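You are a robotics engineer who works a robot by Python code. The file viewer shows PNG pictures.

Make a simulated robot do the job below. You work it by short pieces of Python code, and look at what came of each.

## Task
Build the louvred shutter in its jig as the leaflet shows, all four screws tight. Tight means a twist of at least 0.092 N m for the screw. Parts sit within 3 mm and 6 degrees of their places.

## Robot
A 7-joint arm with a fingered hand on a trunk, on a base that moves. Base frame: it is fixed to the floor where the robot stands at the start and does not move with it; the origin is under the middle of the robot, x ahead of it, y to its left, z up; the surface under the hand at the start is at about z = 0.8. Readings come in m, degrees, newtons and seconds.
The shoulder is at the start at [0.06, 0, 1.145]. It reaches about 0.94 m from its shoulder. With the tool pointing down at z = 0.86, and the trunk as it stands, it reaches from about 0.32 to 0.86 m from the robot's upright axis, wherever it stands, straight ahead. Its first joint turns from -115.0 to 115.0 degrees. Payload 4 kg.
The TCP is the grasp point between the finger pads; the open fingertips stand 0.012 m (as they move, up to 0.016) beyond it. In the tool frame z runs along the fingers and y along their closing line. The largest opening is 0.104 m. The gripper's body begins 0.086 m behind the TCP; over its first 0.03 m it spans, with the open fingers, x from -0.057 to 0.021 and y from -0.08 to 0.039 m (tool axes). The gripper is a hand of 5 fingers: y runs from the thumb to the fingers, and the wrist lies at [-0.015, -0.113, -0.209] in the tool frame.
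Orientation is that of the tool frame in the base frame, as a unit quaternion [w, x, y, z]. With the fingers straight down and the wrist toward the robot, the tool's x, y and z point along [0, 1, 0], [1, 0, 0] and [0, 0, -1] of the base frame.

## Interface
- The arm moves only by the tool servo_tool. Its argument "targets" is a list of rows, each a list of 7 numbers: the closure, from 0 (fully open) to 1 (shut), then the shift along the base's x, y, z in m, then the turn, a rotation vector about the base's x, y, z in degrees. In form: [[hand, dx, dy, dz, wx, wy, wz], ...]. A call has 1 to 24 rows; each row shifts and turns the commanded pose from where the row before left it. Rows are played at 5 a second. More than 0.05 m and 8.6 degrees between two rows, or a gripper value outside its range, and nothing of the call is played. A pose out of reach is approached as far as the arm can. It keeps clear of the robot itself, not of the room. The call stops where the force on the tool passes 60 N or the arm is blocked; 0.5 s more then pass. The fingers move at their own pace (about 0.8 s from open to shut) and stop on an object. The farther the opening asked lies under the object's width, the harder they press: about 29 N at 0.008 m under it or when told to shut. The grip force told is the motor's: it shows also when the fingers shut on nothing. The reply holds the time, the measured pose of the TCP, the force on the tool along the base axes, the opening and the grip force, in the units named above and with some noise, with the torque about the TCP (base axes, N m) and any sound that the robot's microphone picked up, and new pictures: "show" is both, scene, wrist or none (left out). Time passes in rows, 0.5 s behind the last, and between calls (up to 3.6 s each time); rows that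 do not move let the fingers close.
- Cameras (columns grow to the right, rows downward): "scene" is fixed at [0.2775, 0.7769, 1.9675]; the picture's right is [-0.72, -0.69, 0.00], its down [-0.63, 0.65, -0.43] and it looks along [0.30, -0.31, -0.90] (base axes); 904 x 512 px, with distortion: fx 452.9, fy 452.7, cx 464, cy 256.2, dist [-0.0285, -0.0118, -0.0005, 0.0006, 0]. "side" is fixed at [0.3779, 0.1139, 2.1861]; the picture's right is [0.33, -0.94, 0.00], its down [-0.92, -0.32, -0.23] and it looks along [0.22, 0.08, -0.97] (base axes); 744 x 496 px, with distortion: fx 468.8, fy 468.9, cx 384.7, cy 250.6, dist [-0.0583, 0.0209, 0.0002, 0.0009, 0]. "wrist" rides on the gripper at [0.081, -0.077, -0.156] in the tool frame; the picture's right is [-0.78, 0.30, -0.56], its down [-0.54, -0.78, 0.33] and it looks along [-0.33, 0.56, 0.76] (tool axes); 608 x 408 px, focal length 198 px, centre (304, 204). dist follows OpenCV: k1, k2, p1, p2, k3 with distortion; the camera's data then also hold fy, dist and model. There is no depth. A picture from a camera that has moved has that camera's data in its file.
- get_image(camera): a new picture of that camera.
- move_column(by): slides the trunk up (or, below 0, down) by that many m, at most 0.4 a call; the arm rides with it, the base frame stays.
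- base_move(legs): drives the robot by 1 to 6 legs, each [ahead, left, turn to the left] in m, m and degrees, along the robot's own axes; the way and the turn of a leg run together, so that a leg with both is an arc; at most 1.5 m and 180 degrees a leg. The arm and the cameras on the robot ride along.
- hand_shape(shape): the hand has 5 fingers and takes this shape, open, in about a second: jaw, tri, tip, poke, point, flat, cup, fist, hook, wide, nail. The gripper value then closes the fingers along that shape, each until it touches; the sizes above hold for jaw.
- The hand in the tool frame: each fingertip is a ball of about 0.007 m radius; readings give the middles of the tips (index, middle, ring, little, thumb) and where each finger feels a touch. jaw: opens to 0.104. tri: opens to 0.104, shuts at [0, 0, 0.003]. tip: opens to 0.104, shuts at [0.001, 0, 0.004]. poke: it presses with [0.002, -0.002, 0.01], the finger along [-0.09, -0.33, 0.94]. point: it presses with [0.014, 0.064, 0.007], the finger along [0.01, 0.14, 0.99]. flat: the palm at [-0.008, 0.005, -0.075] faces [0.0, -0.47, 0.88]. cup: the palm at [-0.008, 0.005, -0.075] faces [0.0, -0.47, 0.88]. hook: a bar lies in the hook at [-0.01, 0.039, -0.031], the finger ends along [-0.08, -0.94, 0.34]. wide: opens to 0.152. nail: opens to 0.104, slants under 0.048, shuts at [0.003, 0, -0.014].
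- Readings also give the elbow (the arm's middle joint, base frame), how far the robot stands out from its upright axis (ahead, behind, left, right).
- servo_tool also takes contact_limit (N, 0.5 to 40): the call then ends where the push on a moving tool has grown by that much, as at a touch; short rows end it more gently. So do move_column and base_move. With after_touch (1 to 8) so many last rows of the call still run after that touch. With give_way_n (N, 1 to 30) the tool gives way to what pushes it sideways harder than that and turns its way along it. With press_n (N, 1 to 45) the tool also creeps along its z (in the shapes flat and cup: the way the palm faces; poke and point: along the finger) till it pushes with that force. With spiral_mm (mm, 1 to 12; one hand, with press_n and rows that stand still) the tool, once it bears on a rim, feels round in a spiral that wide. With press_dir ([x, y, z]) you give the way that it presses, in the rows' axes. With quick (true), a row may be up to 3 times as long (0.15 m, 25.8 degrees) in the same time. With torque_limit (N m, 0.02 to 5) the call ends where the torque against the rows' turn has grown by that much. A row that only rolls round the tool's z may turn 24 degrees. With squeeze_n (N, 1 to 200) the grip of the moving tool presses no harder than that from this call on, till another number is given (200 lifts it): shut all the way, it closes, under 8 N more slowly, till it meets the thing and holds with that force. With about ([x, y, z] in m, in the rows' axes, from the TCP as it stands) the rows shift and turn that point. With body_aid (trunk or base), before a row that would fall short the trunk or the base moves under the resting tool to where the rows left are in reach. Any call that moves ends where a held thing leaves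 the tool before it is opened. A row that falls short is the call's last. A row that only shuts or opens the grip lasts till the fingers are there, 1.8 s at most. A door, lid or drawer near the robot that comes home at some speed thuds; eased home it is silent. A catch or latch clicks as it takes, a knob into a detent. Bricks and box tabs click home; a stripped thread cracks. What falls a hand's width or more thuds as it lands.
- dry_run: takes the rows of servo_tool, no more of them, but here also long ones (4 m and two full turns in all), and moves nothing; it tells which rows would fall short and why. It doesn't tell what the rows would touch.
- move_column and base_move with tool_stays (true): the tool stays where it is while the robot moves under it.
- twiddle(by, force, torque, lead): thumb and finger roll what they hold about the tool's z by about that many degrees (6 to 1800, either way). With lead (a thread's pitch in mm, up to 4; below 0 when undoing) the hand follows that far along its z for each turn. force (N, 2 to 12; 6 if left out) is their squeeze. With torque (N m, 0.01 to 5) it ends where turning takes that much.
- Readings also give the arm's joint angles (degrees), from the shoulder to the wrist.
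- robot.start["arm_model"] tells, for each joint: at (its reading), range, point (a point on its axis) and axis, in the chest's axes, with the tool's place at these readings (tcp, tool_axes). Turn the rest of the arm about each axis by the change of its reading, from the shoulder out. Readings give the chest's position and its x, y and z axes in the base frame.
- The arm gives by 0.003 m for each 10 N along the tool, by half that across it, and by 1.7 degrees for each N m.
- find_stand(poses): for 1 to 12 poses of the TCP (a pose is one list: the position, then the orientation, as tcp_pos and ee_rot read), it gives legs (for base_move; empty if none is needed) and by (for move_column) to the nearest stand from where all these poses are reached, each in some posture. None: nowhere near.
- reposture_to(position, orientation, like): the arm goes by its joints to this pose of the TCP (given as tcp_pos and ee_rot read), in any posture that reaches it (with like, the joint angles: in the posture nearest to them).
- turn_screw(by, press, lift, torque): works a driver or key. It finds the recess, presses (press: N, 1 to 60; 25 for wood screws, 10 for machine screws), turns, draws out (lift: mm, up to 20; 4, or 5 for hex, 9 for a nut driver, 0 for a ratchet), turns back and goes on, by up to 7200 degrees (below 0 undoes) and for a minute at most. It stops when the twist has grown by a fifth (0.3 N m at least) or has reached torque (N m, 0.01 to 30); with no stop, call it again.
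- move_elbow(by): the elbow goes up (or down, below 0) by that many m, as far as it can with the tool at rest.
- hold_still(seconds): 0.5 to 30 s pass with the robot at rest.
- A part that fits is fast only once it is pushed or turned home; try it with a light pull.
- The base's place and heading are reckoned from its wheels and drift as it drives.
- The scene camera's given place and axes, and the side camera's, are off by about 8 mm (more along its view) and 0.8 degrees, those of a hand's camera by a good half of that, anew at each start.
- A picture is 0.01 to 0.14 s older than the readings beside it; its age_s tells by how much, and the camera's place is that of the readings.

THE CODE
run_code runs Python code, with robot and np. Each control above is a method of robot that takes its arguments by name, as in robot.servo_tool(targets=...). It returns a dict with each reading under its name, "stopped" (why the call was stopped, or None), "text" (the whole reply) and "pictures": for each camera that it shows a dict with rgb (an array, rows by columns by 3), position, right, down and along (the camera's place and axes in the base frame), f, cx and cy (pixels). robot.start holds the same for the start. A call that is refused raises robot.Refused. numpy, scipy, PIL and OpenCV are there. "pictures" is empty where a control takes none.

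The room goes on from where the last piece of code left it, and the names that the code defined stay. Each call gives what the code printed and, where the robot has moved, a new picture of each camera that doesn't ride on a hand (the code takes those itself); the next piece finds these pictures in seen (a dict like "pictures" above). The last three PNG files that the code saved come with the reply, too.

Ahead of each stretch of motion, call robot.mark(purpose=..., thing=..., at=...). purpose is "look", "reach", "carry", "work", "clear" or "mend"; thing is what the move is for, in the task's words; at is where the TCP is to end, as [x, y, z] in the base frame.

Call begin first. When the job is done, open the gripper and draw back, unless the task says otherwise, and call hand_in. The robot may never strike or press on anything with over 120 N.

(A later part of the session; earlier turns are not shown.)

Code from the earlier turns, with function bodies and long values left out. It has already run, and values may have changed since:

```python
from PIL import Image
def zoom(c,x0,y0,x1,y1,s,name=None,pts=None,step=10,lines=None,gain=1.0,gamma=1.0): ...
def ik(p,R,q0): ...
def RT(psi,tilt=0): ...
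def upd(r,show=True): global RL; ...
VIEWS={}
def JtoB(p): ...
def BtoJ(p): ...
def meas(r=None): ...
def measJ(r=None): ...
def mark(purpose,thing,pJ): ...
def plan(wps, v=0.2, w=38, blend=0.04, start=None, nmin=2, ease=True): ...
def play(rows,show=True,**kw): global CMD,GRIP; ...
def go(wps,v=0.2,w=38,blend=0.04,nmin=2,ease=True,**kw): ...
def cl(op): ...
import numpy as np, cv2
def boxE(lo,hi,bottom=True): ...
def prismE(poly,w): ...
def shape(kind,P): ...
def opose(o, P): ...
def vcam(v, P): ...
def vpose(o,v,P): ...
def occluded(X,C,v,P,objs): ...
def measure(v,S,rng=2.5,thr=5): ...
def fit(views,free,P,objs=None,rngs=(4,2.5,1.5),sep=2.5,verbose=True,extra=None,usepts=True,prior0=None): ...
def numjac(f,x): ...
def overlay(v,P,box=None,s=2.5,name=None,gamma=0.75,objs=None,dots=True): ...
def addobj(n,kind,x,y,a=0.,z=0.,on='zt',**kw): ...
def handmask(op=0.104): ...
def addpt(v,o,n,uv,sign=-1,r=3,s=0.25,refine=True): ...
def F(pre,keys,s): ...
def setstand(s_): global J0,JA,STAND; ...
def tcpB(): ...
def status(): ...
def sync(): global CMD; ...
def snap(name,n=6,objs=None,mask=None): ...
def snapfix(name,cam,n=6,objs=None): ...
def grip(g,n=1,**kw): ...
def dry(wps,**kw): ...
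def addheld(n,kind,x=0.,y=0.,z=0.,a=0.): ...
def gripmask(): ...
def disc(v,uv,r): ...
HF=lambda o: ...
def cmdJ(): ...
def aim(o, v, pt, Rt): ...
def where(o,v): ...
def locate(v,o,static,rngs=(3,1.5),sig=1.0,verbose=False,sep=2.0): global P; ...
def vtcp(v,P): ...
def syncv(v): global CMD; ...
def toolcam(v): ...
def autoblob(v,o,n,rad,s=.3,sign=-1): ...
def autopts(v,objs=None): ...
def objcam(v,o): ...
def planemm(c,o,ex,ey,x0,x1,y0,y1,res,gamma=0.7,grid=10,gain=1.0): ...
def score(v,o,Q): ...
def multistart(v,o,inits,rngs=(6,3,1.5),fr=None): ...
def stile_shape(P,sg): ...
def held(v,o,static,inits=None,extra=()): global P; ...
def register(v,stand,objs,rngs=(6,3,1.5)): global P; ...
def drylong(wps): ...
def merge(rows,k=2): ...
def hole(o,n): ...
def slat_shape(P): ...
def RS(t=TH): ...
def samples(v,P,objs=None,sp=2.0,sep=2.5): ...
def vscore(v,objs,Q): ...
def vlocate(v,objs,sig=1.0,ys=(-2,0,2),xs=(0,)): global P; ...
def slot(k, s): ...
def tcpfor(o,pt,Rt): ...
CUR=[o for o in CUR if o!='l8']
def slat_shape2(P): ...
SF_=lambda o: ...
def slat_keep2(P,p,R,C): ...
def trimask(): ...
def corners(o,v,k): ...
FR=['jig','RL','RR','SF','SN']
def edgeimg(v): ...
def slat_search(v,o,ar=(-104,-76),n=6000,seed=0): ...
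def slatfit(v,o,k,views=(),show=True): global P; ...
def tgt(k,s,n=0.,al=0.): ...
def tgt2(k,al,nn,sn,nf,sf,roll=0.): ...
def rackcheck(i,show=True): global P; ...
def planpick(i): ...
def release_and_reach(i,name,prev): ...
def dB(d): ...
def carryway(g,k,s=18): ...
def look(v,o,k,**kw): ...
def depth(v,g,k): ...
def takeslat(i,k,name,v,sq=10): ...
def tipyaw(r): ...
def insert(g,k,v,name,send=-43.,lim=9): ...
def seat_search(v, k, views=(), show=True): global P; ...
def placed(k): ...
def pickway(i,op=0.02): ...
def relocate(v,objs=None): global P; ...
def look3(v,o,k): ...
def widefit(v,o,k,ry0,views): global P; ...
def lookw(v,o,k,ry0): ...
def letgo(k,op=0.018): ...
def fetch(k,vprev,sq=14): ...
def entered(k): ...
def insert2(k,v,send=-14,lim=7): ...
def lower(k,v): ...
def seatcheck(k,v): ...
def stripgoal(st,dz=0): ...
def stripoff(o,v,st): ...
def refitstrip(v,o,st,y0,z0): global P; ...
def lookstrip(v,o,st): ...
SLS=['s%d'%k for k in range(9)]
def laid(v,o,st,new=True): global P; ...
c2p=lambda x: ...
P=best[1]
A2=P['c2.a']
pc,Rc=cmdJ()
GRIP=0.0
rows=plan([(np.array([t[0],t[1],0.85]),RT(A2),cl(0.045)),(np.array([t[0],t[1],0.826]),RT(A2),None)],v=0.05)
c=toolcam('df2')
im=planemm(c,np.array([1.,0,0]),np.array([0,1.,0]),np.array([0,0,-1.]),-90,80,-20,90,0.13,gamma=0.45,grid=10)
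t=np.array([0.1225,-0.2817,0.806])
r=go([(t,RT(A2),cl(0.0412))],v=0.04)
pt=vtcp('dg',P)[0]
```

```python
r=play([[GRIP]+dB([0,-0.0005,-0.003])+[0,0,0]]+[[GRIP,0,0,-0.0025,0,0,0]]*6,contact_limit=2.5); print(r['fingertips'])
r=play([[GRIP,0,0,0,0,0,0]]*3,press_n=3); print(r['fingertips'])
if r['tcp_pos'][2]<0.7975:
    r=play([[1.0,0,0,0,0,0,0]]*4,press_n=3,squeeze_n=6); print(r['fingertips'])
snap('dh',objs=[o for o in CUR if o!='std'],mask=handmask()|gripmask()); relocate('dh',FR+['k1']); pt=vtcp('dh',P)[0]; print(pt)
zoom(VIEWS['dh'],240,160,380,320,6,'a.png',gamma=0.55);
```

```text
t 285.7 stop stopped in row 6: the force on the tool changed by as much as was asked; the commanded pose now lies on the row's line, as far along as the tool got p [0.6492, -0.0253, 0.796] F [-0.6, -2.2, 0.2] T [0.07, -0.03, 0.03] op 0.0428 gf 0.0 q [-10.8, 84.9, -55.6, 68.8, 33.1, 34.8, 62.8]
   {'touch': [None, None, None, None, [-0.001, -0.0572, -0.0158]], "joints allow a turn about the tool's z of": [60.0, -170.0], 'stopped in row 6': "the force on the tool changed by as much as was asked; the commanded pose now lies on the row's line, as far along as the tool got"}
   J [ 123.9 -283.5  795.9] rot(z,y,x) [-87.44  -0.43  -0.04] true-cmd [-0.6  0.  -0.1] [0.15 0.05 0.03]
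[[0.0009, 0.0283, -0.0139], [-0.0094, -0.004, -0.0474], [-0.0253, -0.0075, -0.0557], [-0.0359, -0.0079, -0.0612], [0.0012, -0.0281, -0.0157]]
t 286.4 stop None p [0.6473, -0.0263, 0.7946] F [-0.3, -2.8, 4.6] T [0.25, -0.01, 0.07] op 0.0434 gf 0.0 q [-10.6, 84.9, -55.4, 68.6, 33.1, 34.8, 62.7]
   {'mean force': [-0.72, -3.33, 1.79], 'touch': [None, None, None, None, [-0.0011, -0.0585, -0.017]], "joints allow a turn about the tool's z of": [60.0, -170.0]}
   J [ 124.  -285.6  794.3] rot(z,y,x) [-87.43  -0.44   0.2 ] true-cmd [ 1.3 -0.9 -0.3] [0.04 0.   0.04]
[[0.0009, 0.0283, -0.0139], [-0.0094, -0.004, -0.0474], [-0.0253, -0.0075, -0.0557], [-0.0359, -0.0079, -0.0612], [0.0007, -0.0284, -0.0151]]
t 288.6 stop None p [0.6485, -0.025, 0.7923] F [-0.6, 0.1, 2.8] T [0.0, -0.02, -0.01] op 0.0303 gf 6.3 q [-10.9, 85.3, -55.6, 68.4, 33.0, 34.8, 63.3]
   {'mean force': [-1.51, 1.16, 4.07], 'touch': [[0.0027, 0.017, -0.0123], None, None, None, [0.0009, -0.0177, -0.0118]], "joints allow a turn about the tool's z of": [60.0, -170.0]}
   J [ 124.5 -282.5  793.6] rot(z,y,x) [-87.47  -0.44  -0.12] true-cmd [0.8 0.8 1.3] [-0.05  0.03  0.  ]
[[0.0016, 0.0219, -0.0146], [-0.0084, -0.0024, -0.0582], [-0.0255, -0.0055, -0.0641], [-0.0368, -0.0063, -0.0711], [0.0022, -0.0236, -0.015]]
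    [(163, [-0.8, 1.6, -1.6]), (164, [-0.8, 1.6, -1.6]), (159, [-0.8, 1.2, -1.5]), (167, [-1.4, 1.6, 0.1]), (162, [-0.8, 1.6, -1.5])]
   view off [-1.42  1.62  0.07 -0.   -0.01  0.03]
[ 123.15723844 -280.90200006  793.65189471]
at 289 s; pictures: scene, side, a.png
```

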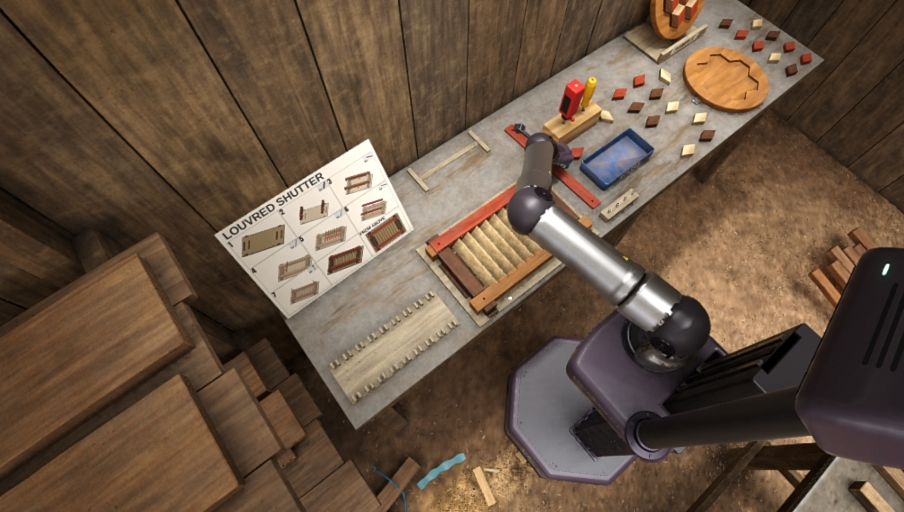

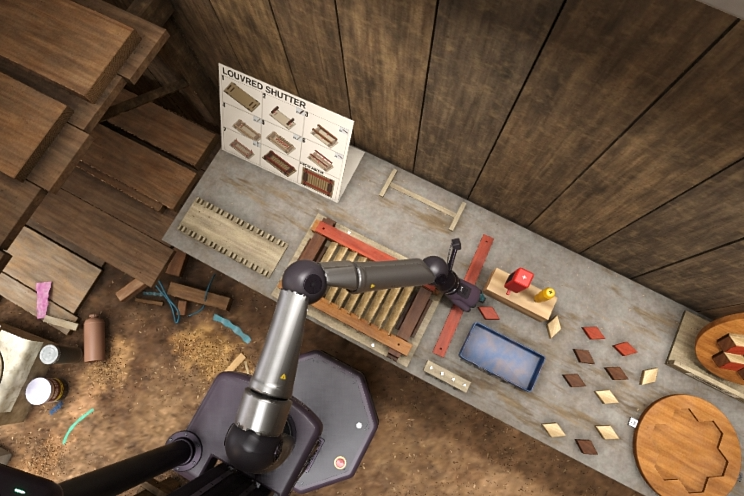

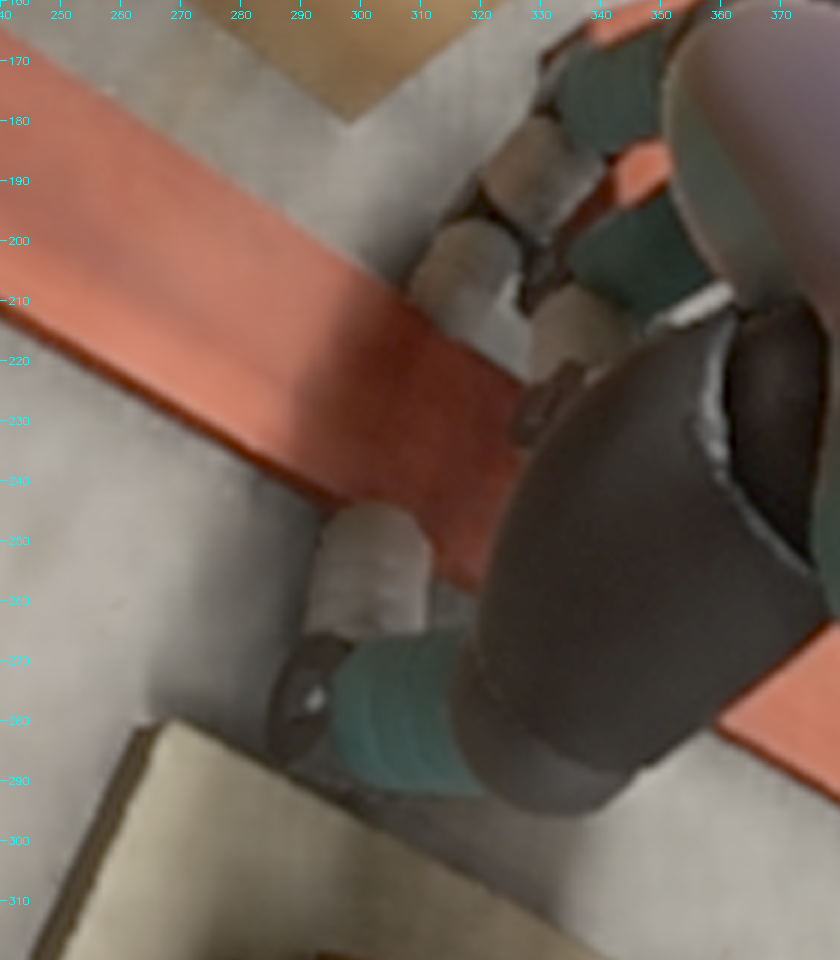

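```python
pc,Rc=cmdJ()
mark('carry','near cover strip',pc+[0,0,0.016])
r=play([[1.0,0,0,0.008,0,0,0]]*2); print(r['fingertips'])
snap('di',objs=[o for o in CUR if o!='std'],mask=handmask()|gripmask()); relocate('di',FR+['k1']); pt=vtcp('di',P)[0]; print(pt)
Image.fromarray(cv2.resize(VIEWS['di']['rgb'].astype(np.uint8),None,fx=2,fy=2,interpolation=cv2.INTER_CUBIC)).save('a.png')
```

```text
t 289.4 stop None p [0.6485, -0.024, 0.8066] F [-0.5, -0.7, -1.2] T [0.02, 0.03, 0.0] op 0.0297 gf 5.4 q [-11.1, 83.4, -55.8, 69.6, 32.6, 35.2, 62.3]
   {'touch': [[0.0015, 0.017, -0.0138], None, None, None, [0.0013, -0.0177, -0.0127]], "joints allow a turn about the tool's z of": [60.0, -170.0]}
   J [ 121.8 -284.2  807.7] rot(z,y,x) [-87.42  -0.51  -0.04] true-cmd [-1.9 -0.9 -0.6] [ 0.04 -0.04  0.05]
[[0.0016, 0.0219, -0.0146], [-0.0088, -0.0024, -0.0595], [-0.0261, -0.0044, -0.065], [-0.0367, -0.0039, -0.0707], [0.0022, -0.0236, -0.015]]
    [(196, [0.1, 2.0, -1.2]), (196, [0.1, 2.0, -1.3]), (126, [-1.8, 1.2, -1.1]), (163, [-0.9, 2.0, 0.7]), (195, [0.1, 2.0, -1.3])]
   view off [ 0.07  2.   -1.16  0.01 -0.07  0.04]
[ 122.08852213 -282.22218674  806.42148401]
at 289 s; pictures: scene, side, a.png
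```

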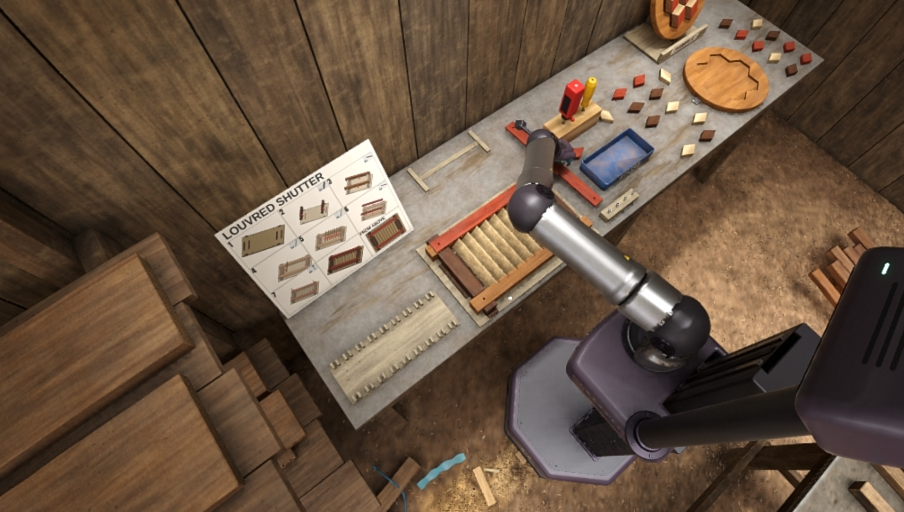

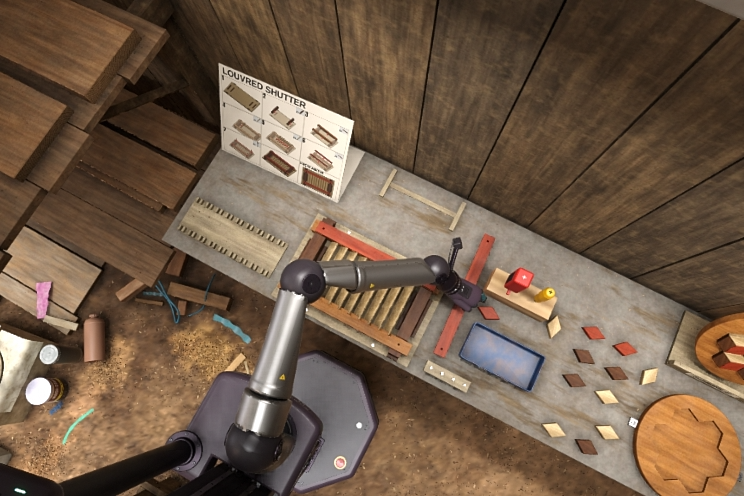

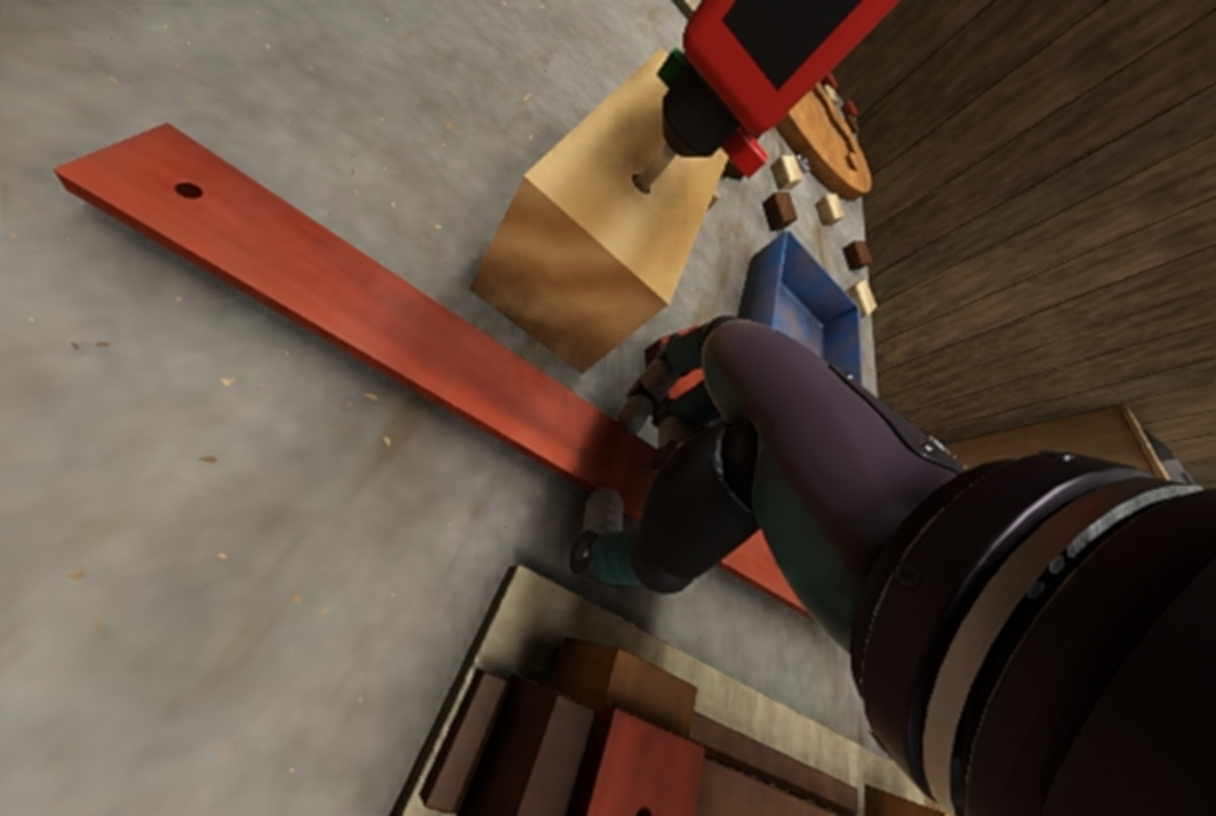

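```python
gripmask0=gripmask
def nailmask():
    m=gripmask0().copy(); cv2.fillPoly(m,[np.array([(281,262),(288,241),(312,240),(322,228),(305,211),(314,180),(336,163),(352,157),(400,200),(380,270),(364,290),(338,301),(300,299),(281,291)],np.int32)],1); return m
gripmask=nailmask
CUR.remove('c2')
if 'std' in CUR: CUR.remove('std')
addheld('h2','strip',x=-0.5,y=0.5,z=6.0,a=0.)
v='di'; VIEWS[v]['objs']=CUR+['h2']; VIEWS[v]['mask']=nailmask()
for n,cam in((v+'S','scene'),(v+'D','side')):
    snapfix(n,cam,n=6,objs=CUR+['h2']); VIEWS[n]['tcpview']=v
def wides(v,o,inits):
    global P
    best=None
    for da,drx in inits:
        Q=dict(P); Q[o+'.a']+=da; Q[o+'.rx']+=drx
        fr={o+'.x':1.5,o+'.y':1.5,o+'.z':1.0,o+'.a':4,o+'.rx':4,o+'.ry':3}
        Q=fit([v],fr,Q,objs=[o],rngs=(5,3,1.5),sep=2.0,verbose=False); sc=vscore(v,[o],Q)
        if best is None or sc>best[0]: best=(sc,Q)
    P=best[1]; print('   ',round(best[0]),np.round([P[o+'.'+k] for k in 'x y z a rx ry'.split()],2))
wides(v,'h2',[(a,b) for a in(-1.5,0,1.5) for b in(-3,-1,1,3)])
refitstrip(v,'h2','SN',0.5,6.0); where('h2',v)
overlay(v,P,(0,30,500,408),2.5,'a.png',objs=['h2'])
```

```text
360 [-0.38  0.84  6.09 -0.29 -0.79  0.22]
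   pts di [('h2', 'L')]
   pts diS [('jig', 'NL'), ('SN', 'L'), ('k1', 'L'), ('h2', 'L'), ('h2', 'R')]
   pts diD [('jig', 'FL'), ('jig', 'NR'), ('SN', 'R'), ('k1', 'L'), ('h2', 'L'), ('h2', 'R')]
{'di': (813, 0.2), 'diS': (495, 0.2), 'diD': (509, 0.26)}
h2.x=-0.35(0.33)  h2.y=0.75(0.37)  h2.z=6.34(0.62)  h2.a=-0.26(0.10)  h2.rx=-0.84(0.19)  h2.ry=0.21(0.49)  vdi.x=0.20(0.20)  vdi.y=1.99(0.25)  vdi.z=-0.96(0.37)  vdi.rx=0.01(0.08)  vdi.ry=-0.06(0.07)  vdi.rz=0.04(0.05)
   strip underside at holes vs stile: left [ 395.87 -450.74  -33.65] right [  45.56 -114.35  -31.95] rot zyx [-87.68   0.28   0.14]
   h2 at [ 122.88 -281.85  812.97] rot z,y,x [-87.65   0.28   0.14]
at 289 s; pictures: a.png
```

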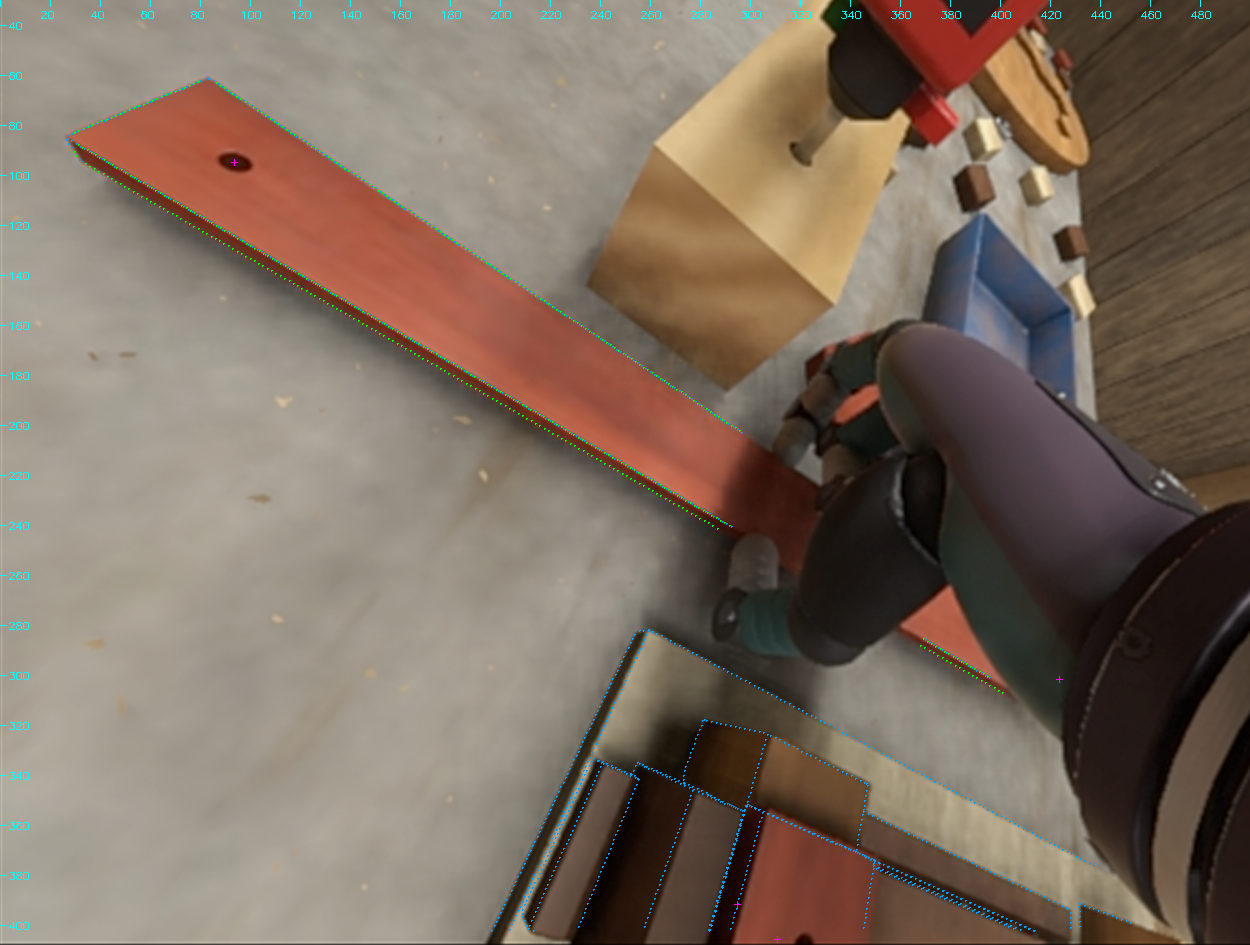

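```python
syncv('di')
p,R=tcpfor('h2',*stripgoal('SN',12)); pc,Rc=cmdJ()
W=[(np.array([pc[0],pc[1],0.885]),Rc,None),(np.array([p[0],p[1],0.885]),R,None),(p,R,None)]
dry(W,v=0.13,w=30,blend=0.02)
mark('carry','near cover strip',p)
r=go(W,v=0.13,w=30,blend=0.02); print(r['fingertips'])
def lookstrip(v,o,st,wide=True):
    snap(v,objs=CUR+[o],mask=gripmask()); relocate(v,FR+SLS+['k1'])
    for n,cam in((v+'S','scene'),(v+'D','side')):
        snapfix(n,cam,n=6,objs=CUR+[o]); VIEWS[n]['tcpview']=v
    y0,z0=P[o+'.y'],P[o+'.z']
    if wide: wides(v,o,[(a,b) for a in(-1,0,1) for b in(-1.5,0,1.5)])
    return refitstrip(v,o,st,y0,z0)
lookstrip('dj','h2','SN')
```

```text
seen-cmd [-1.52  1.03 -1.68] [ 0.04 -0.1   0.09]
21 every row is in reach
fingertips at the last pose, as now bent (base frame): [[0.488, 0.283, 0.867], [0.461, 0.275, 0.912], [0.458, 0.259, 0.917], [0.456, 0.247, 0.923], [0.442, 0.289, 0.868]]
t 294.2 stop None p [0.4644, 0.2842, 0.8535] F [0.1, 0.5, 0.1] T [0.0, -0.02, 0.0] op 0.0296 gf 5.1 q [-4.6, 41.2, -9.9, 140.4, -12.1, -39.4, 11.3]
   {'touch': [[0.002, 0.0171, -0.0133], None, None, None, [0.0009, -0.0182, -0.0124]], "joints allow a turn about the tool's z of": [50.0, -340.0]}
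   J [-97.3   0.4 854.2] rot(z,y,x) [ 0.23 -0.15  0.73] true-cmd [0.3 0.5 2.8] [-0.11  0.06 -0.06]
[[0.0016, 0.0219, -0.0146], [-0.0088, -0.0024, -0.0595], [-0.0261, -0.0044, -0.065], [-0.0367, -0.0039, -0.0707], [0.0022, -0.0236, -0.015]]
    [(763, [-2.0, 1.1, -1.4]), (769, [-2.1, 1.1, -1.3]), (744, [-1.1, 1.2, -1.4]), (773, [-2.1, 1.0, -1.2]), (697, [-0.1, 1.3, -1.5])]
   view off [-2.11  1.01 -1.25 -0.08  0.08  0.18]
    307 [-0.63  0.3   6.49 -0.27 -1.22  0.01]
   pts dj [('jig', 'NL'), ('k1', 'L'), ('h2', 'L')]
   pts djS [('jig', 'NL'), ('k1', 'L'), ('k1', 'R'), ('h2', 'L'), ('h2', 'R')]
   pts djD [('jig', 'FL'), ('jig', 'FR'), ('jig', 'NL'), ('jig', 'NR'), ('k1', 'L'), ('k1', 'R'), ('h2', 'L'), ('h2', 'R')]
{'dj': (1420, 0.3), 'djS': (452, 0.2), 'djD': (601, 0.23), ('djD', 'jig', 'NL'): array([ 0.55, -1.08])}
h2.x=-0.41(0.27)  h2.y=0.80(0.32)  h2.z=6.16(0.51)  h2.a=-0.35(0.09)  h2.rx=-1.32(0.19)  h2.ry=-0.32(0.50)  vdj.x=-2.02(0.18)  vdj.y=0.99(0.25)  vdj.z=-1.27(0.19)  vdj.rx=-0.08(0.05)  vdj.ry=0.08(0.05)  vdj.rz=0.19(0.03)
   strip underside at holes vs stile: left [-1.81  1.56 11.24] right [-1.59  1.59 15.37] rot zyx [ 0.04 -0.39 -0.67]
at 294 s; pictures: scene, side, a.png
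```

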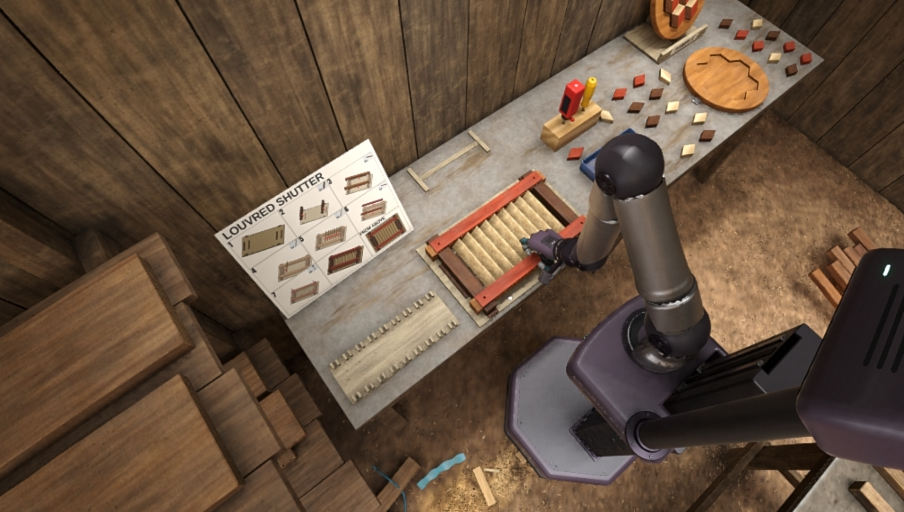

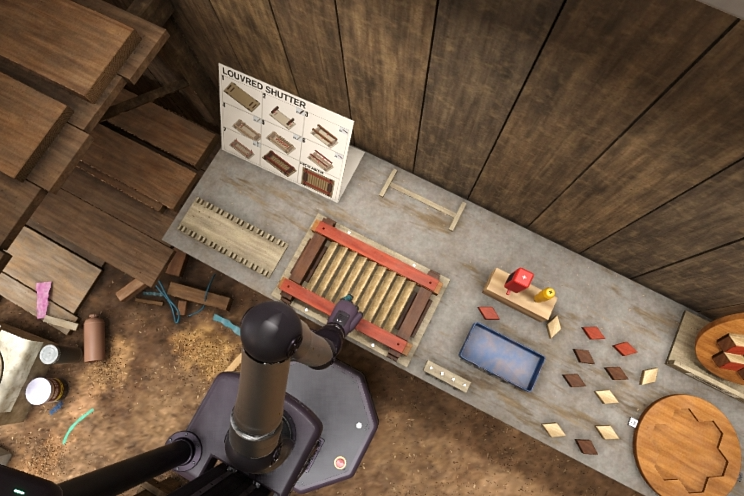

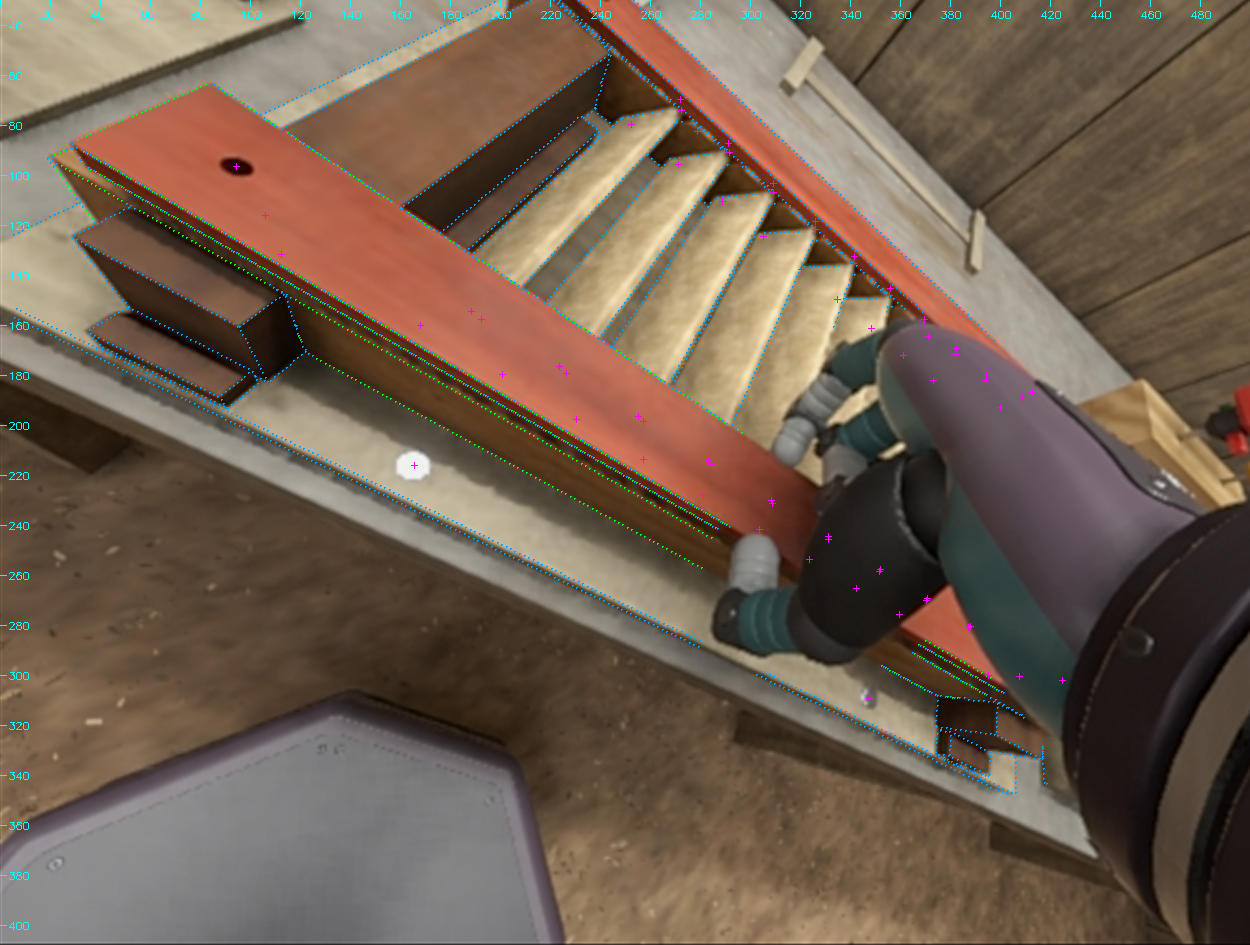

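```python
v='dj'
fr={**F('v'+v,'x y z',1.0),**F('v'+v,'rx ry rz',.08)}; pri={k:0 for k in fr}
for o in('SN','RL','RR'): fr.update({o+'.x':.5,o+'.y':1.0,o+'.a':.2,o+'.z':.3})
print({k:round(P[k],2) for k in fr if k[0]!='v'})
Q=fit([v,'diS','diD','cgS','cgD'],fr,P,objs=FR,rngs=(1.5,1.2),sep=2.0,prior0=pri,verbose=True)
P=Q
for k in range(9): placed(k)
stripoff('h2',v,'SN')
syncv(v)
w=aim('h2',v,*stripgoal('SN',2.0))
mark('carry','near cover strip',w[0])
r=go([(*w,None)],v=0.025,w=5,contact_limit=3)
lookstrip('dk','h2','SN',wide=False)
```

```text
{'SN.x': -97.99, 'SN.y': 0.58, 'SN.a': 0.03, 'SN.z': 0.57, 'RL.x': 0.37, 'RL.y': 175.59, 'RL.a': 89.95, 'RL.z': 0.04, 'RR.x': -0.11, 'RR.y': -175.45, 'RR.a': 89.79, 'RR.z': 0.43}
{'dj': (763, 0.34), 'diS': (295, 0.18), 'diD': (197, 0.2), 'cgS': (301, 0.17), 'cgD': (217, 0.18)}
vdj.x=-2.09(0.21)  vdj.y=0.74(0.27)  vdj.z=-0.92(0.22)  vdj.rx=-0.02(0.05)  vdj.ry=0.10(0.05)  vdj.rz=0.14(0.04)  SN.x=-97.92(0.14)  SN.y=0.78(0.21)  SN.a=-0.19(0.05)  SN.z=0.67(0.26)  RL.x=0.54(0.14)  RL.y=175.59(0.15)  RL.a=89.87(0.07)  RL.z=0.13(0.23)  RR.x=-0.43(0.28)  RR.y=-175.37(0.33)  RR.a=89.83(0.16)  RR.z=0.39(0.27)
   strip underside at holes vs stile: left [-2.57  1.19 11.58] right [-1.36  1.21 15.34] rot zyx [ 0.2  -0.37 -0.61]
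   seen-cmd [-1.84  1.34  1.74] [-0.13  0.16  0.08]
t 295.4 stop None p [0.4667, 0.2831, 0.8428] F [-1.0, -0.2, -0.5] T [-0.01, -0.02, 0.02] op 0.0296 gf 6.3 q [-3.9, 43.9, -9.6, 139.0, -12.6, -40.4, 11.6]
   {'touch': [[0.002, 0.0166, -0.0134], None, None, None, [0.0011, -0.0177, -0.0127]], "joints allow a turn about the tool's z of": [50.0, -340.0]}
   J [-95.6  -0.6 842.1] rot(z,y,x) [0.33 0.23 0.92] true-cmd [ 2.  -0.8  0.4] [-0.41 -0.09  0.16]
    [(843, [-1.4, 0.8, -0.2]), (843, [-1.4, 0.8, -0.2]), (844, [-1.4, 0.8, -0.2]), (843, [-1.4, 0.8, -0.2]), (838, [-0.4, 0.9, -0.4])]
   view off [-1.41  0.82 -0.21 -0.03  0.1   0.03]
   pts dk [('jig', 'NL'), ('h2', 'L')]
   pts dkS [('jig', 'NL'), ('k1', 'L'), ('k1', 'R'), ('h2', 'L')]
   pts dkD [('jig', 'FL'), ('jig', 'FR'), ('jig', 'NL'), ('jig', 'NR'), ('k1', 'L'), ('k1', 'R'), ('h2', 'L'), ('h2', 'R')]
{'dk': (1272, 0.25), 'dkS': (462, 0.19), 'dkD': (625, 0.25)}
h2.x=-0.20(0.32)  h2.y=0.87(0.33)  h2.z=5.93(0.63)  h2.a=-0.32(0.10)  h2.rx=-1.04(0.22)  h2.ry=-0.70(0.61)  vdk.x=-1.42(0.16)  vdk.y=0.77(0.22)  vdk.z=-0.18(0.15)  vdk.rx=-0.02(0.04)  vdk.ry=0.09(0.05)  vdk.rz=0.04(0.03)
   strip underside at holes vs stile: left [-0.14  0.12  1.47] right [1.29 0.12 2.36] rot zyx [ 0.23 -0.37 -0.14]
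at 295 s; pictures: scene, side, a.png
```

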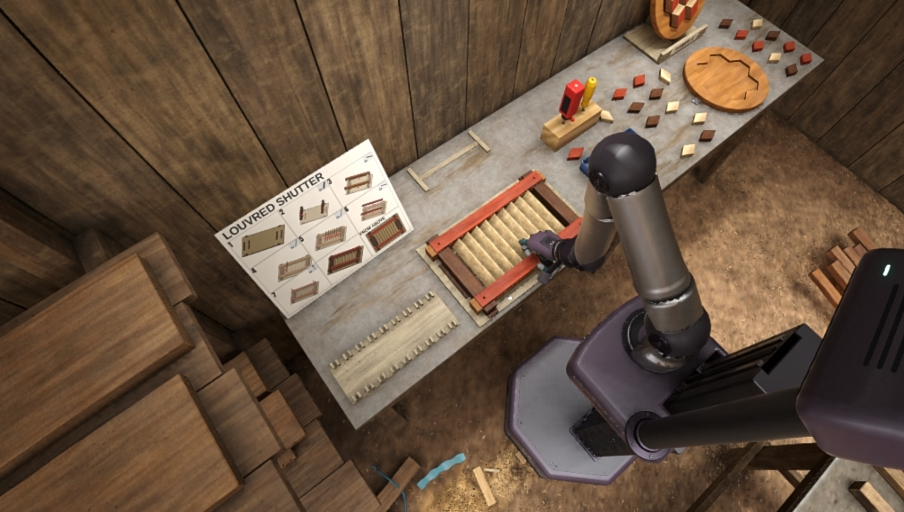

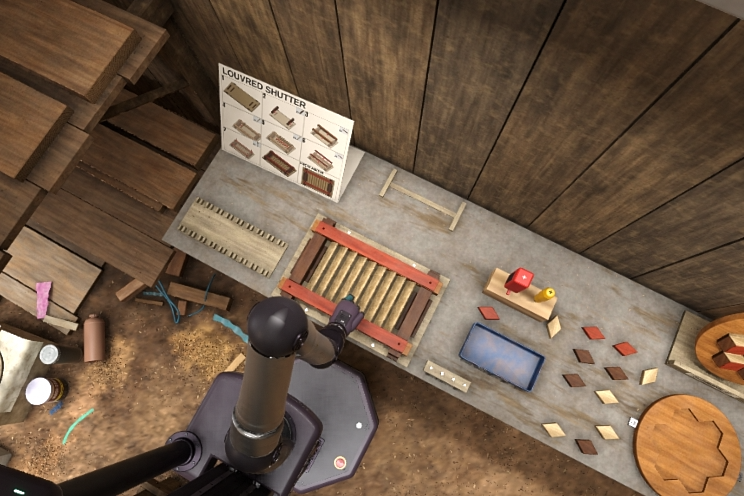

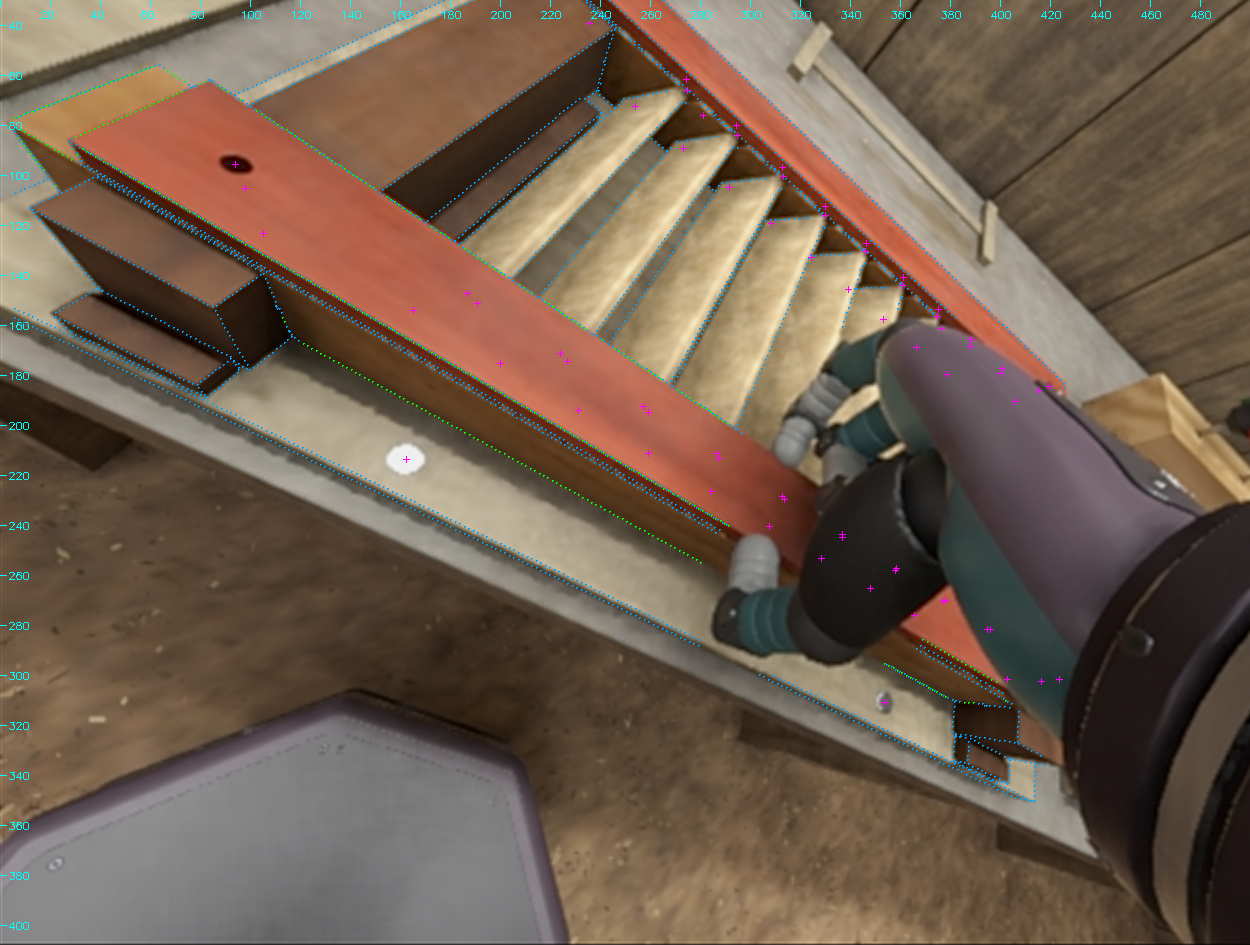

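```python
w0=aim('h2','dk',*stripgoal('SN',1.3)); w1=aim('h2','dk',*stripgoal('SN',-0.3))
mark('carry','near cover strip',w1[0])
rows=plan([(*w0,None)],v=0.004,w=1,ease=False,nmin=2)+[[1.0,0,0,-0.0008,0,0,0]]*2
r=play(rows,contact_limit=3)
lookstrip('dl','h2','SN',wide=False)
```

```text
t 297.1 stop stopped in row 5: the force on the tool changed by as much as was asked; the commanded pose now lies on the row's line, as far along as the tool got p [0.4661, 0.2821, 0.8425] F [0.1, -0.4, -0.9] T [0.02, -0.03, 0.01] op 0.0296 gf 6.1 q [-3.6, 43.7, -9.4, 138.9, -12.7, -39.6, 12.0]
   {'touch': [[0.0012, 0.0172, -0.0123], None, None, None, [0.0009, -0.0179, -0.0128]], "joints allow a turn about the tool's z of": [50.0, -340.0], 'stopped in row 5': "the force on the tool changed by as much as was asked; the commanded pose now lies on the row's line, as far along as the tool got"}
   J [-97.2  -1.8 841.3] rot(z,y,x) [-0.2   0.72  1.18] true-cmd [-1.3 -0.2 -1.2] [ 0.01 -0.08  0.12]
    [(856, [-0.2, 1.2, -0.1]), (856, [-0.2, 1.2, -0.1]), (845, [-0.1, 1.0, 0.3]), (769, [-0.9, 1.1, -0.0]), (857, [-0.2, 1.2, -0.0])]
   view off [-0.16  1.15 -0.05 -0.02  0.06  0.08]
   pts dl [('jig', 'NL'), ('h2', 'L')]
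   pts dlS [('jig', 'NL'), ('k1', 'L'), ('k1', 'R'), ('h2', 'L')]
   pts dlD [('jig', 'FL'), ('jig', 'FR'), ('jig', 'NL'), ('jig', 'NR'), ('k1', 'L'), ('k1', 'R'), ('h2', 'L'), ('h2', 'R')]
{'dl': (1282, 0.26), 'dlS': (462, 0.19), 'dlD': (619, 0.24)}
h2.x=-0.19(0.33)  h2.y=1.00(0.33)  h2.z=6.07(0.65)  h2.a=-0.01(0.10)  h2.rx=-1.16(0.22)  h2.ry=-1.01(0.60)  vdl.x=-0.15(0.16)  vdl.y=1.13(0.22)  vdl.z=0.01(0.15)  vdl.rx=-0.02(0.04)  vdl.ry=0.06(0.05)  vdl.rz=0.07(0.03)
   strip underside at holes vs stile: left [ 0.28 -0.5   1.47] right [ 0.56 -0.5   1.5 ] rot zyx [ 0.05 -0.23 -0.01]
at 297 s; pictures: scene, side, a.png
```

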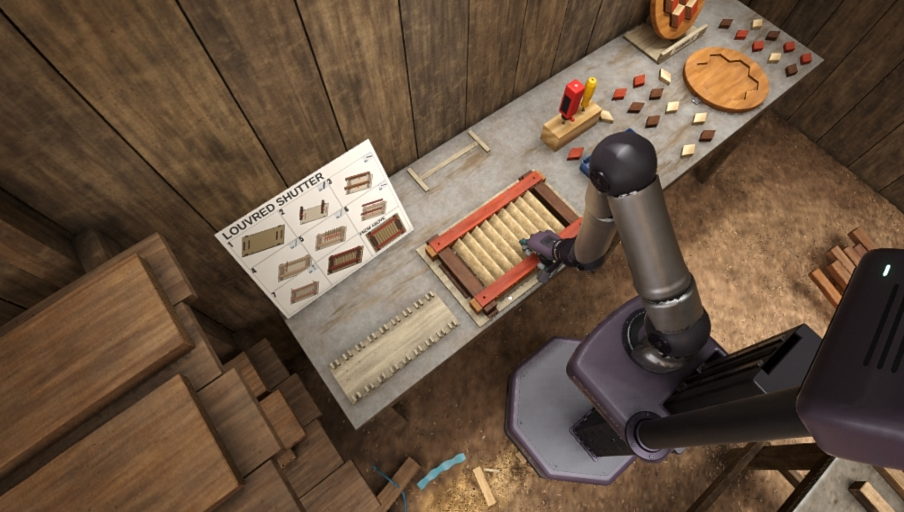

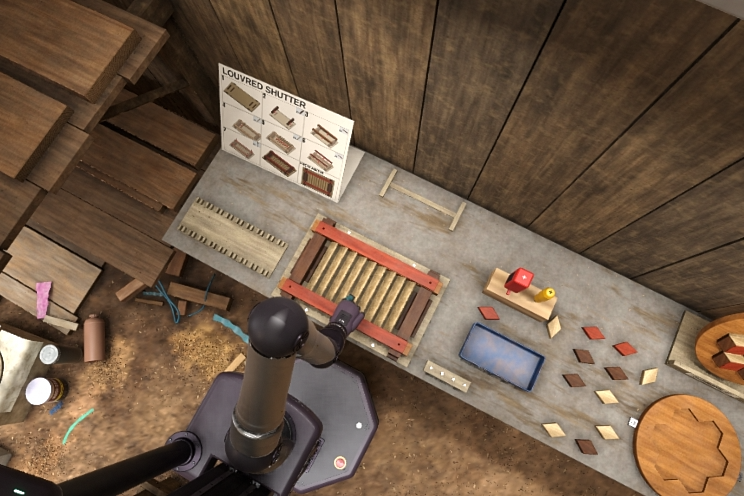

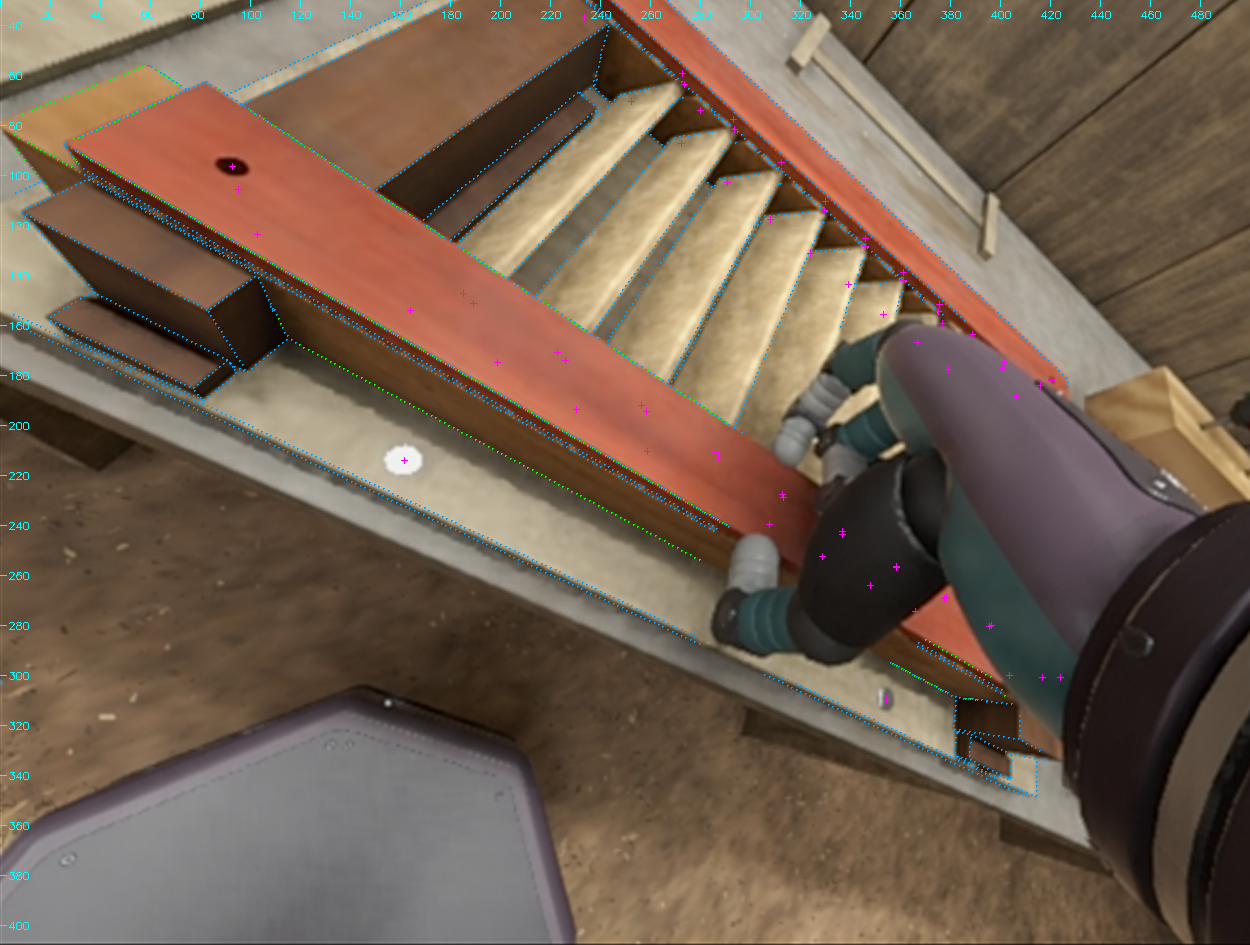

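```python
mark('clear','near cover strip',cmdJ()[0])
r=play([[cl(0.037),0,0,0,0,0,0],[cl(0.046),0,0,0,0,0,0]]); print(r['fingertips'])
laid('dm','k2','SN')
v='dm'
fr={**F('v'+v,'x y z',1.0),**F('v'+v,'rx ry rz',.08)}; pri={k:0 for k in fr}
for o in('SN','k2','SF','k1'): fr.update({o+'.x':.5,o+'.y':1.0,o+'.a':.2,o+'.z':.5})
Q=fit([v,v+'S',v+'D'],fr,P,objs=['k1','k2']+FR,rngs=(2,1.5,1.2),sep=2.0,prior0=pri,verbose=True)
```

```text
t 298.7 stop None p [0.4656, 0.2825, 0.842] F [0.7, 0.2, -0.8] T [-0.01, -0.03, 0.03] op 0.0458 gf 0.0 q [-3.7, 43.8, -9.4, 138.9, -12.5, -39.8, 12.0]
   {'mean force': [0.11, -0.02, -0.08], "joints allow a turn about the tool's z of": [50.0, -340.0]}
   J [-97.6  -1.3 840.9] rot(z,y,x) [-0.21  0.71  1.19] true-cmd [-1.8  0.3 -1.6] [ 0.02 -0.09  0.11]
[[0.0012, 0.0303, -0.0123], [-0.0081, -0.0045, -0.0471], [-0.0246, -0.0057, -0.058], [-0.0363, -0.0079, -0.0633], [0.0004, -0.0307, -0.0157]]
    [(604, [-0.2, 1.1, -0.1]), (604, [-0.2, 1.1, -0.1]), (463, [-0.1, 0.4, -0.2]), (587, [-0.4, 1.2, -0.2]), (604, [-0.2, 1.1, -0.2])]
   view off [-0.22  1.14 -0.15 -0.02  0.05  0.06]
{'dm': (1250, 0.34), 'dmS': (459, 0.19), 'dmD': (624, 0.24)}
k2.x=-97.32(0.23)  k2.y=0.82(0.22)  k2.a=-0.25(0.08)  k2.z=46.89(0.26)  vdm.x=-0.21(0.16)  vdm.y=1.13(0.22)  vdm.z=-0.17(0.15)  vdm.rx=-0.02(0.04)  vdm.ry=0.05(0.05)  vdm.rz=0.06(0.03)
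   holes off [array([0.8 , 0.04, 7.2 ]), array([0.39, 0.04, 7.2 ])]
{'dm': (1268, 0.21), 'dmS': (338, 0.16), 'dmD': (306, 0.17)}
vdm.x=-0.38(0.17)  vdm.y=0.79(0.24)  vdm.z=0.15(0.19)  vdm.rx=0.02(0.04)  vdm.ry=0.04(0.05)  vdm.rz=0.06(0.03)  SN.x=-97.97(0.22)  SN.y=1.00(0.29)  SN.a=-0.20(0.07)  SN.z=0.55(0.32)  k2.x=-97.50(0.22)  k2.y=0.49(0.25)  k2.a=-0.25(0.07)  k2.z=47.45(0.33)  SF.x=98.46(0.30)  SF.y=0.26(0.24)  SF.a=-0.18(0.12)  SF.z=0.42(0.33)  k1.x=98.94(0.26)  k1.y=-0.68(0.28)  k1.a=-0.09(0.09)  k1.z=47.24(0.25)
at 299 s; pictures: scene, side, a.png
```

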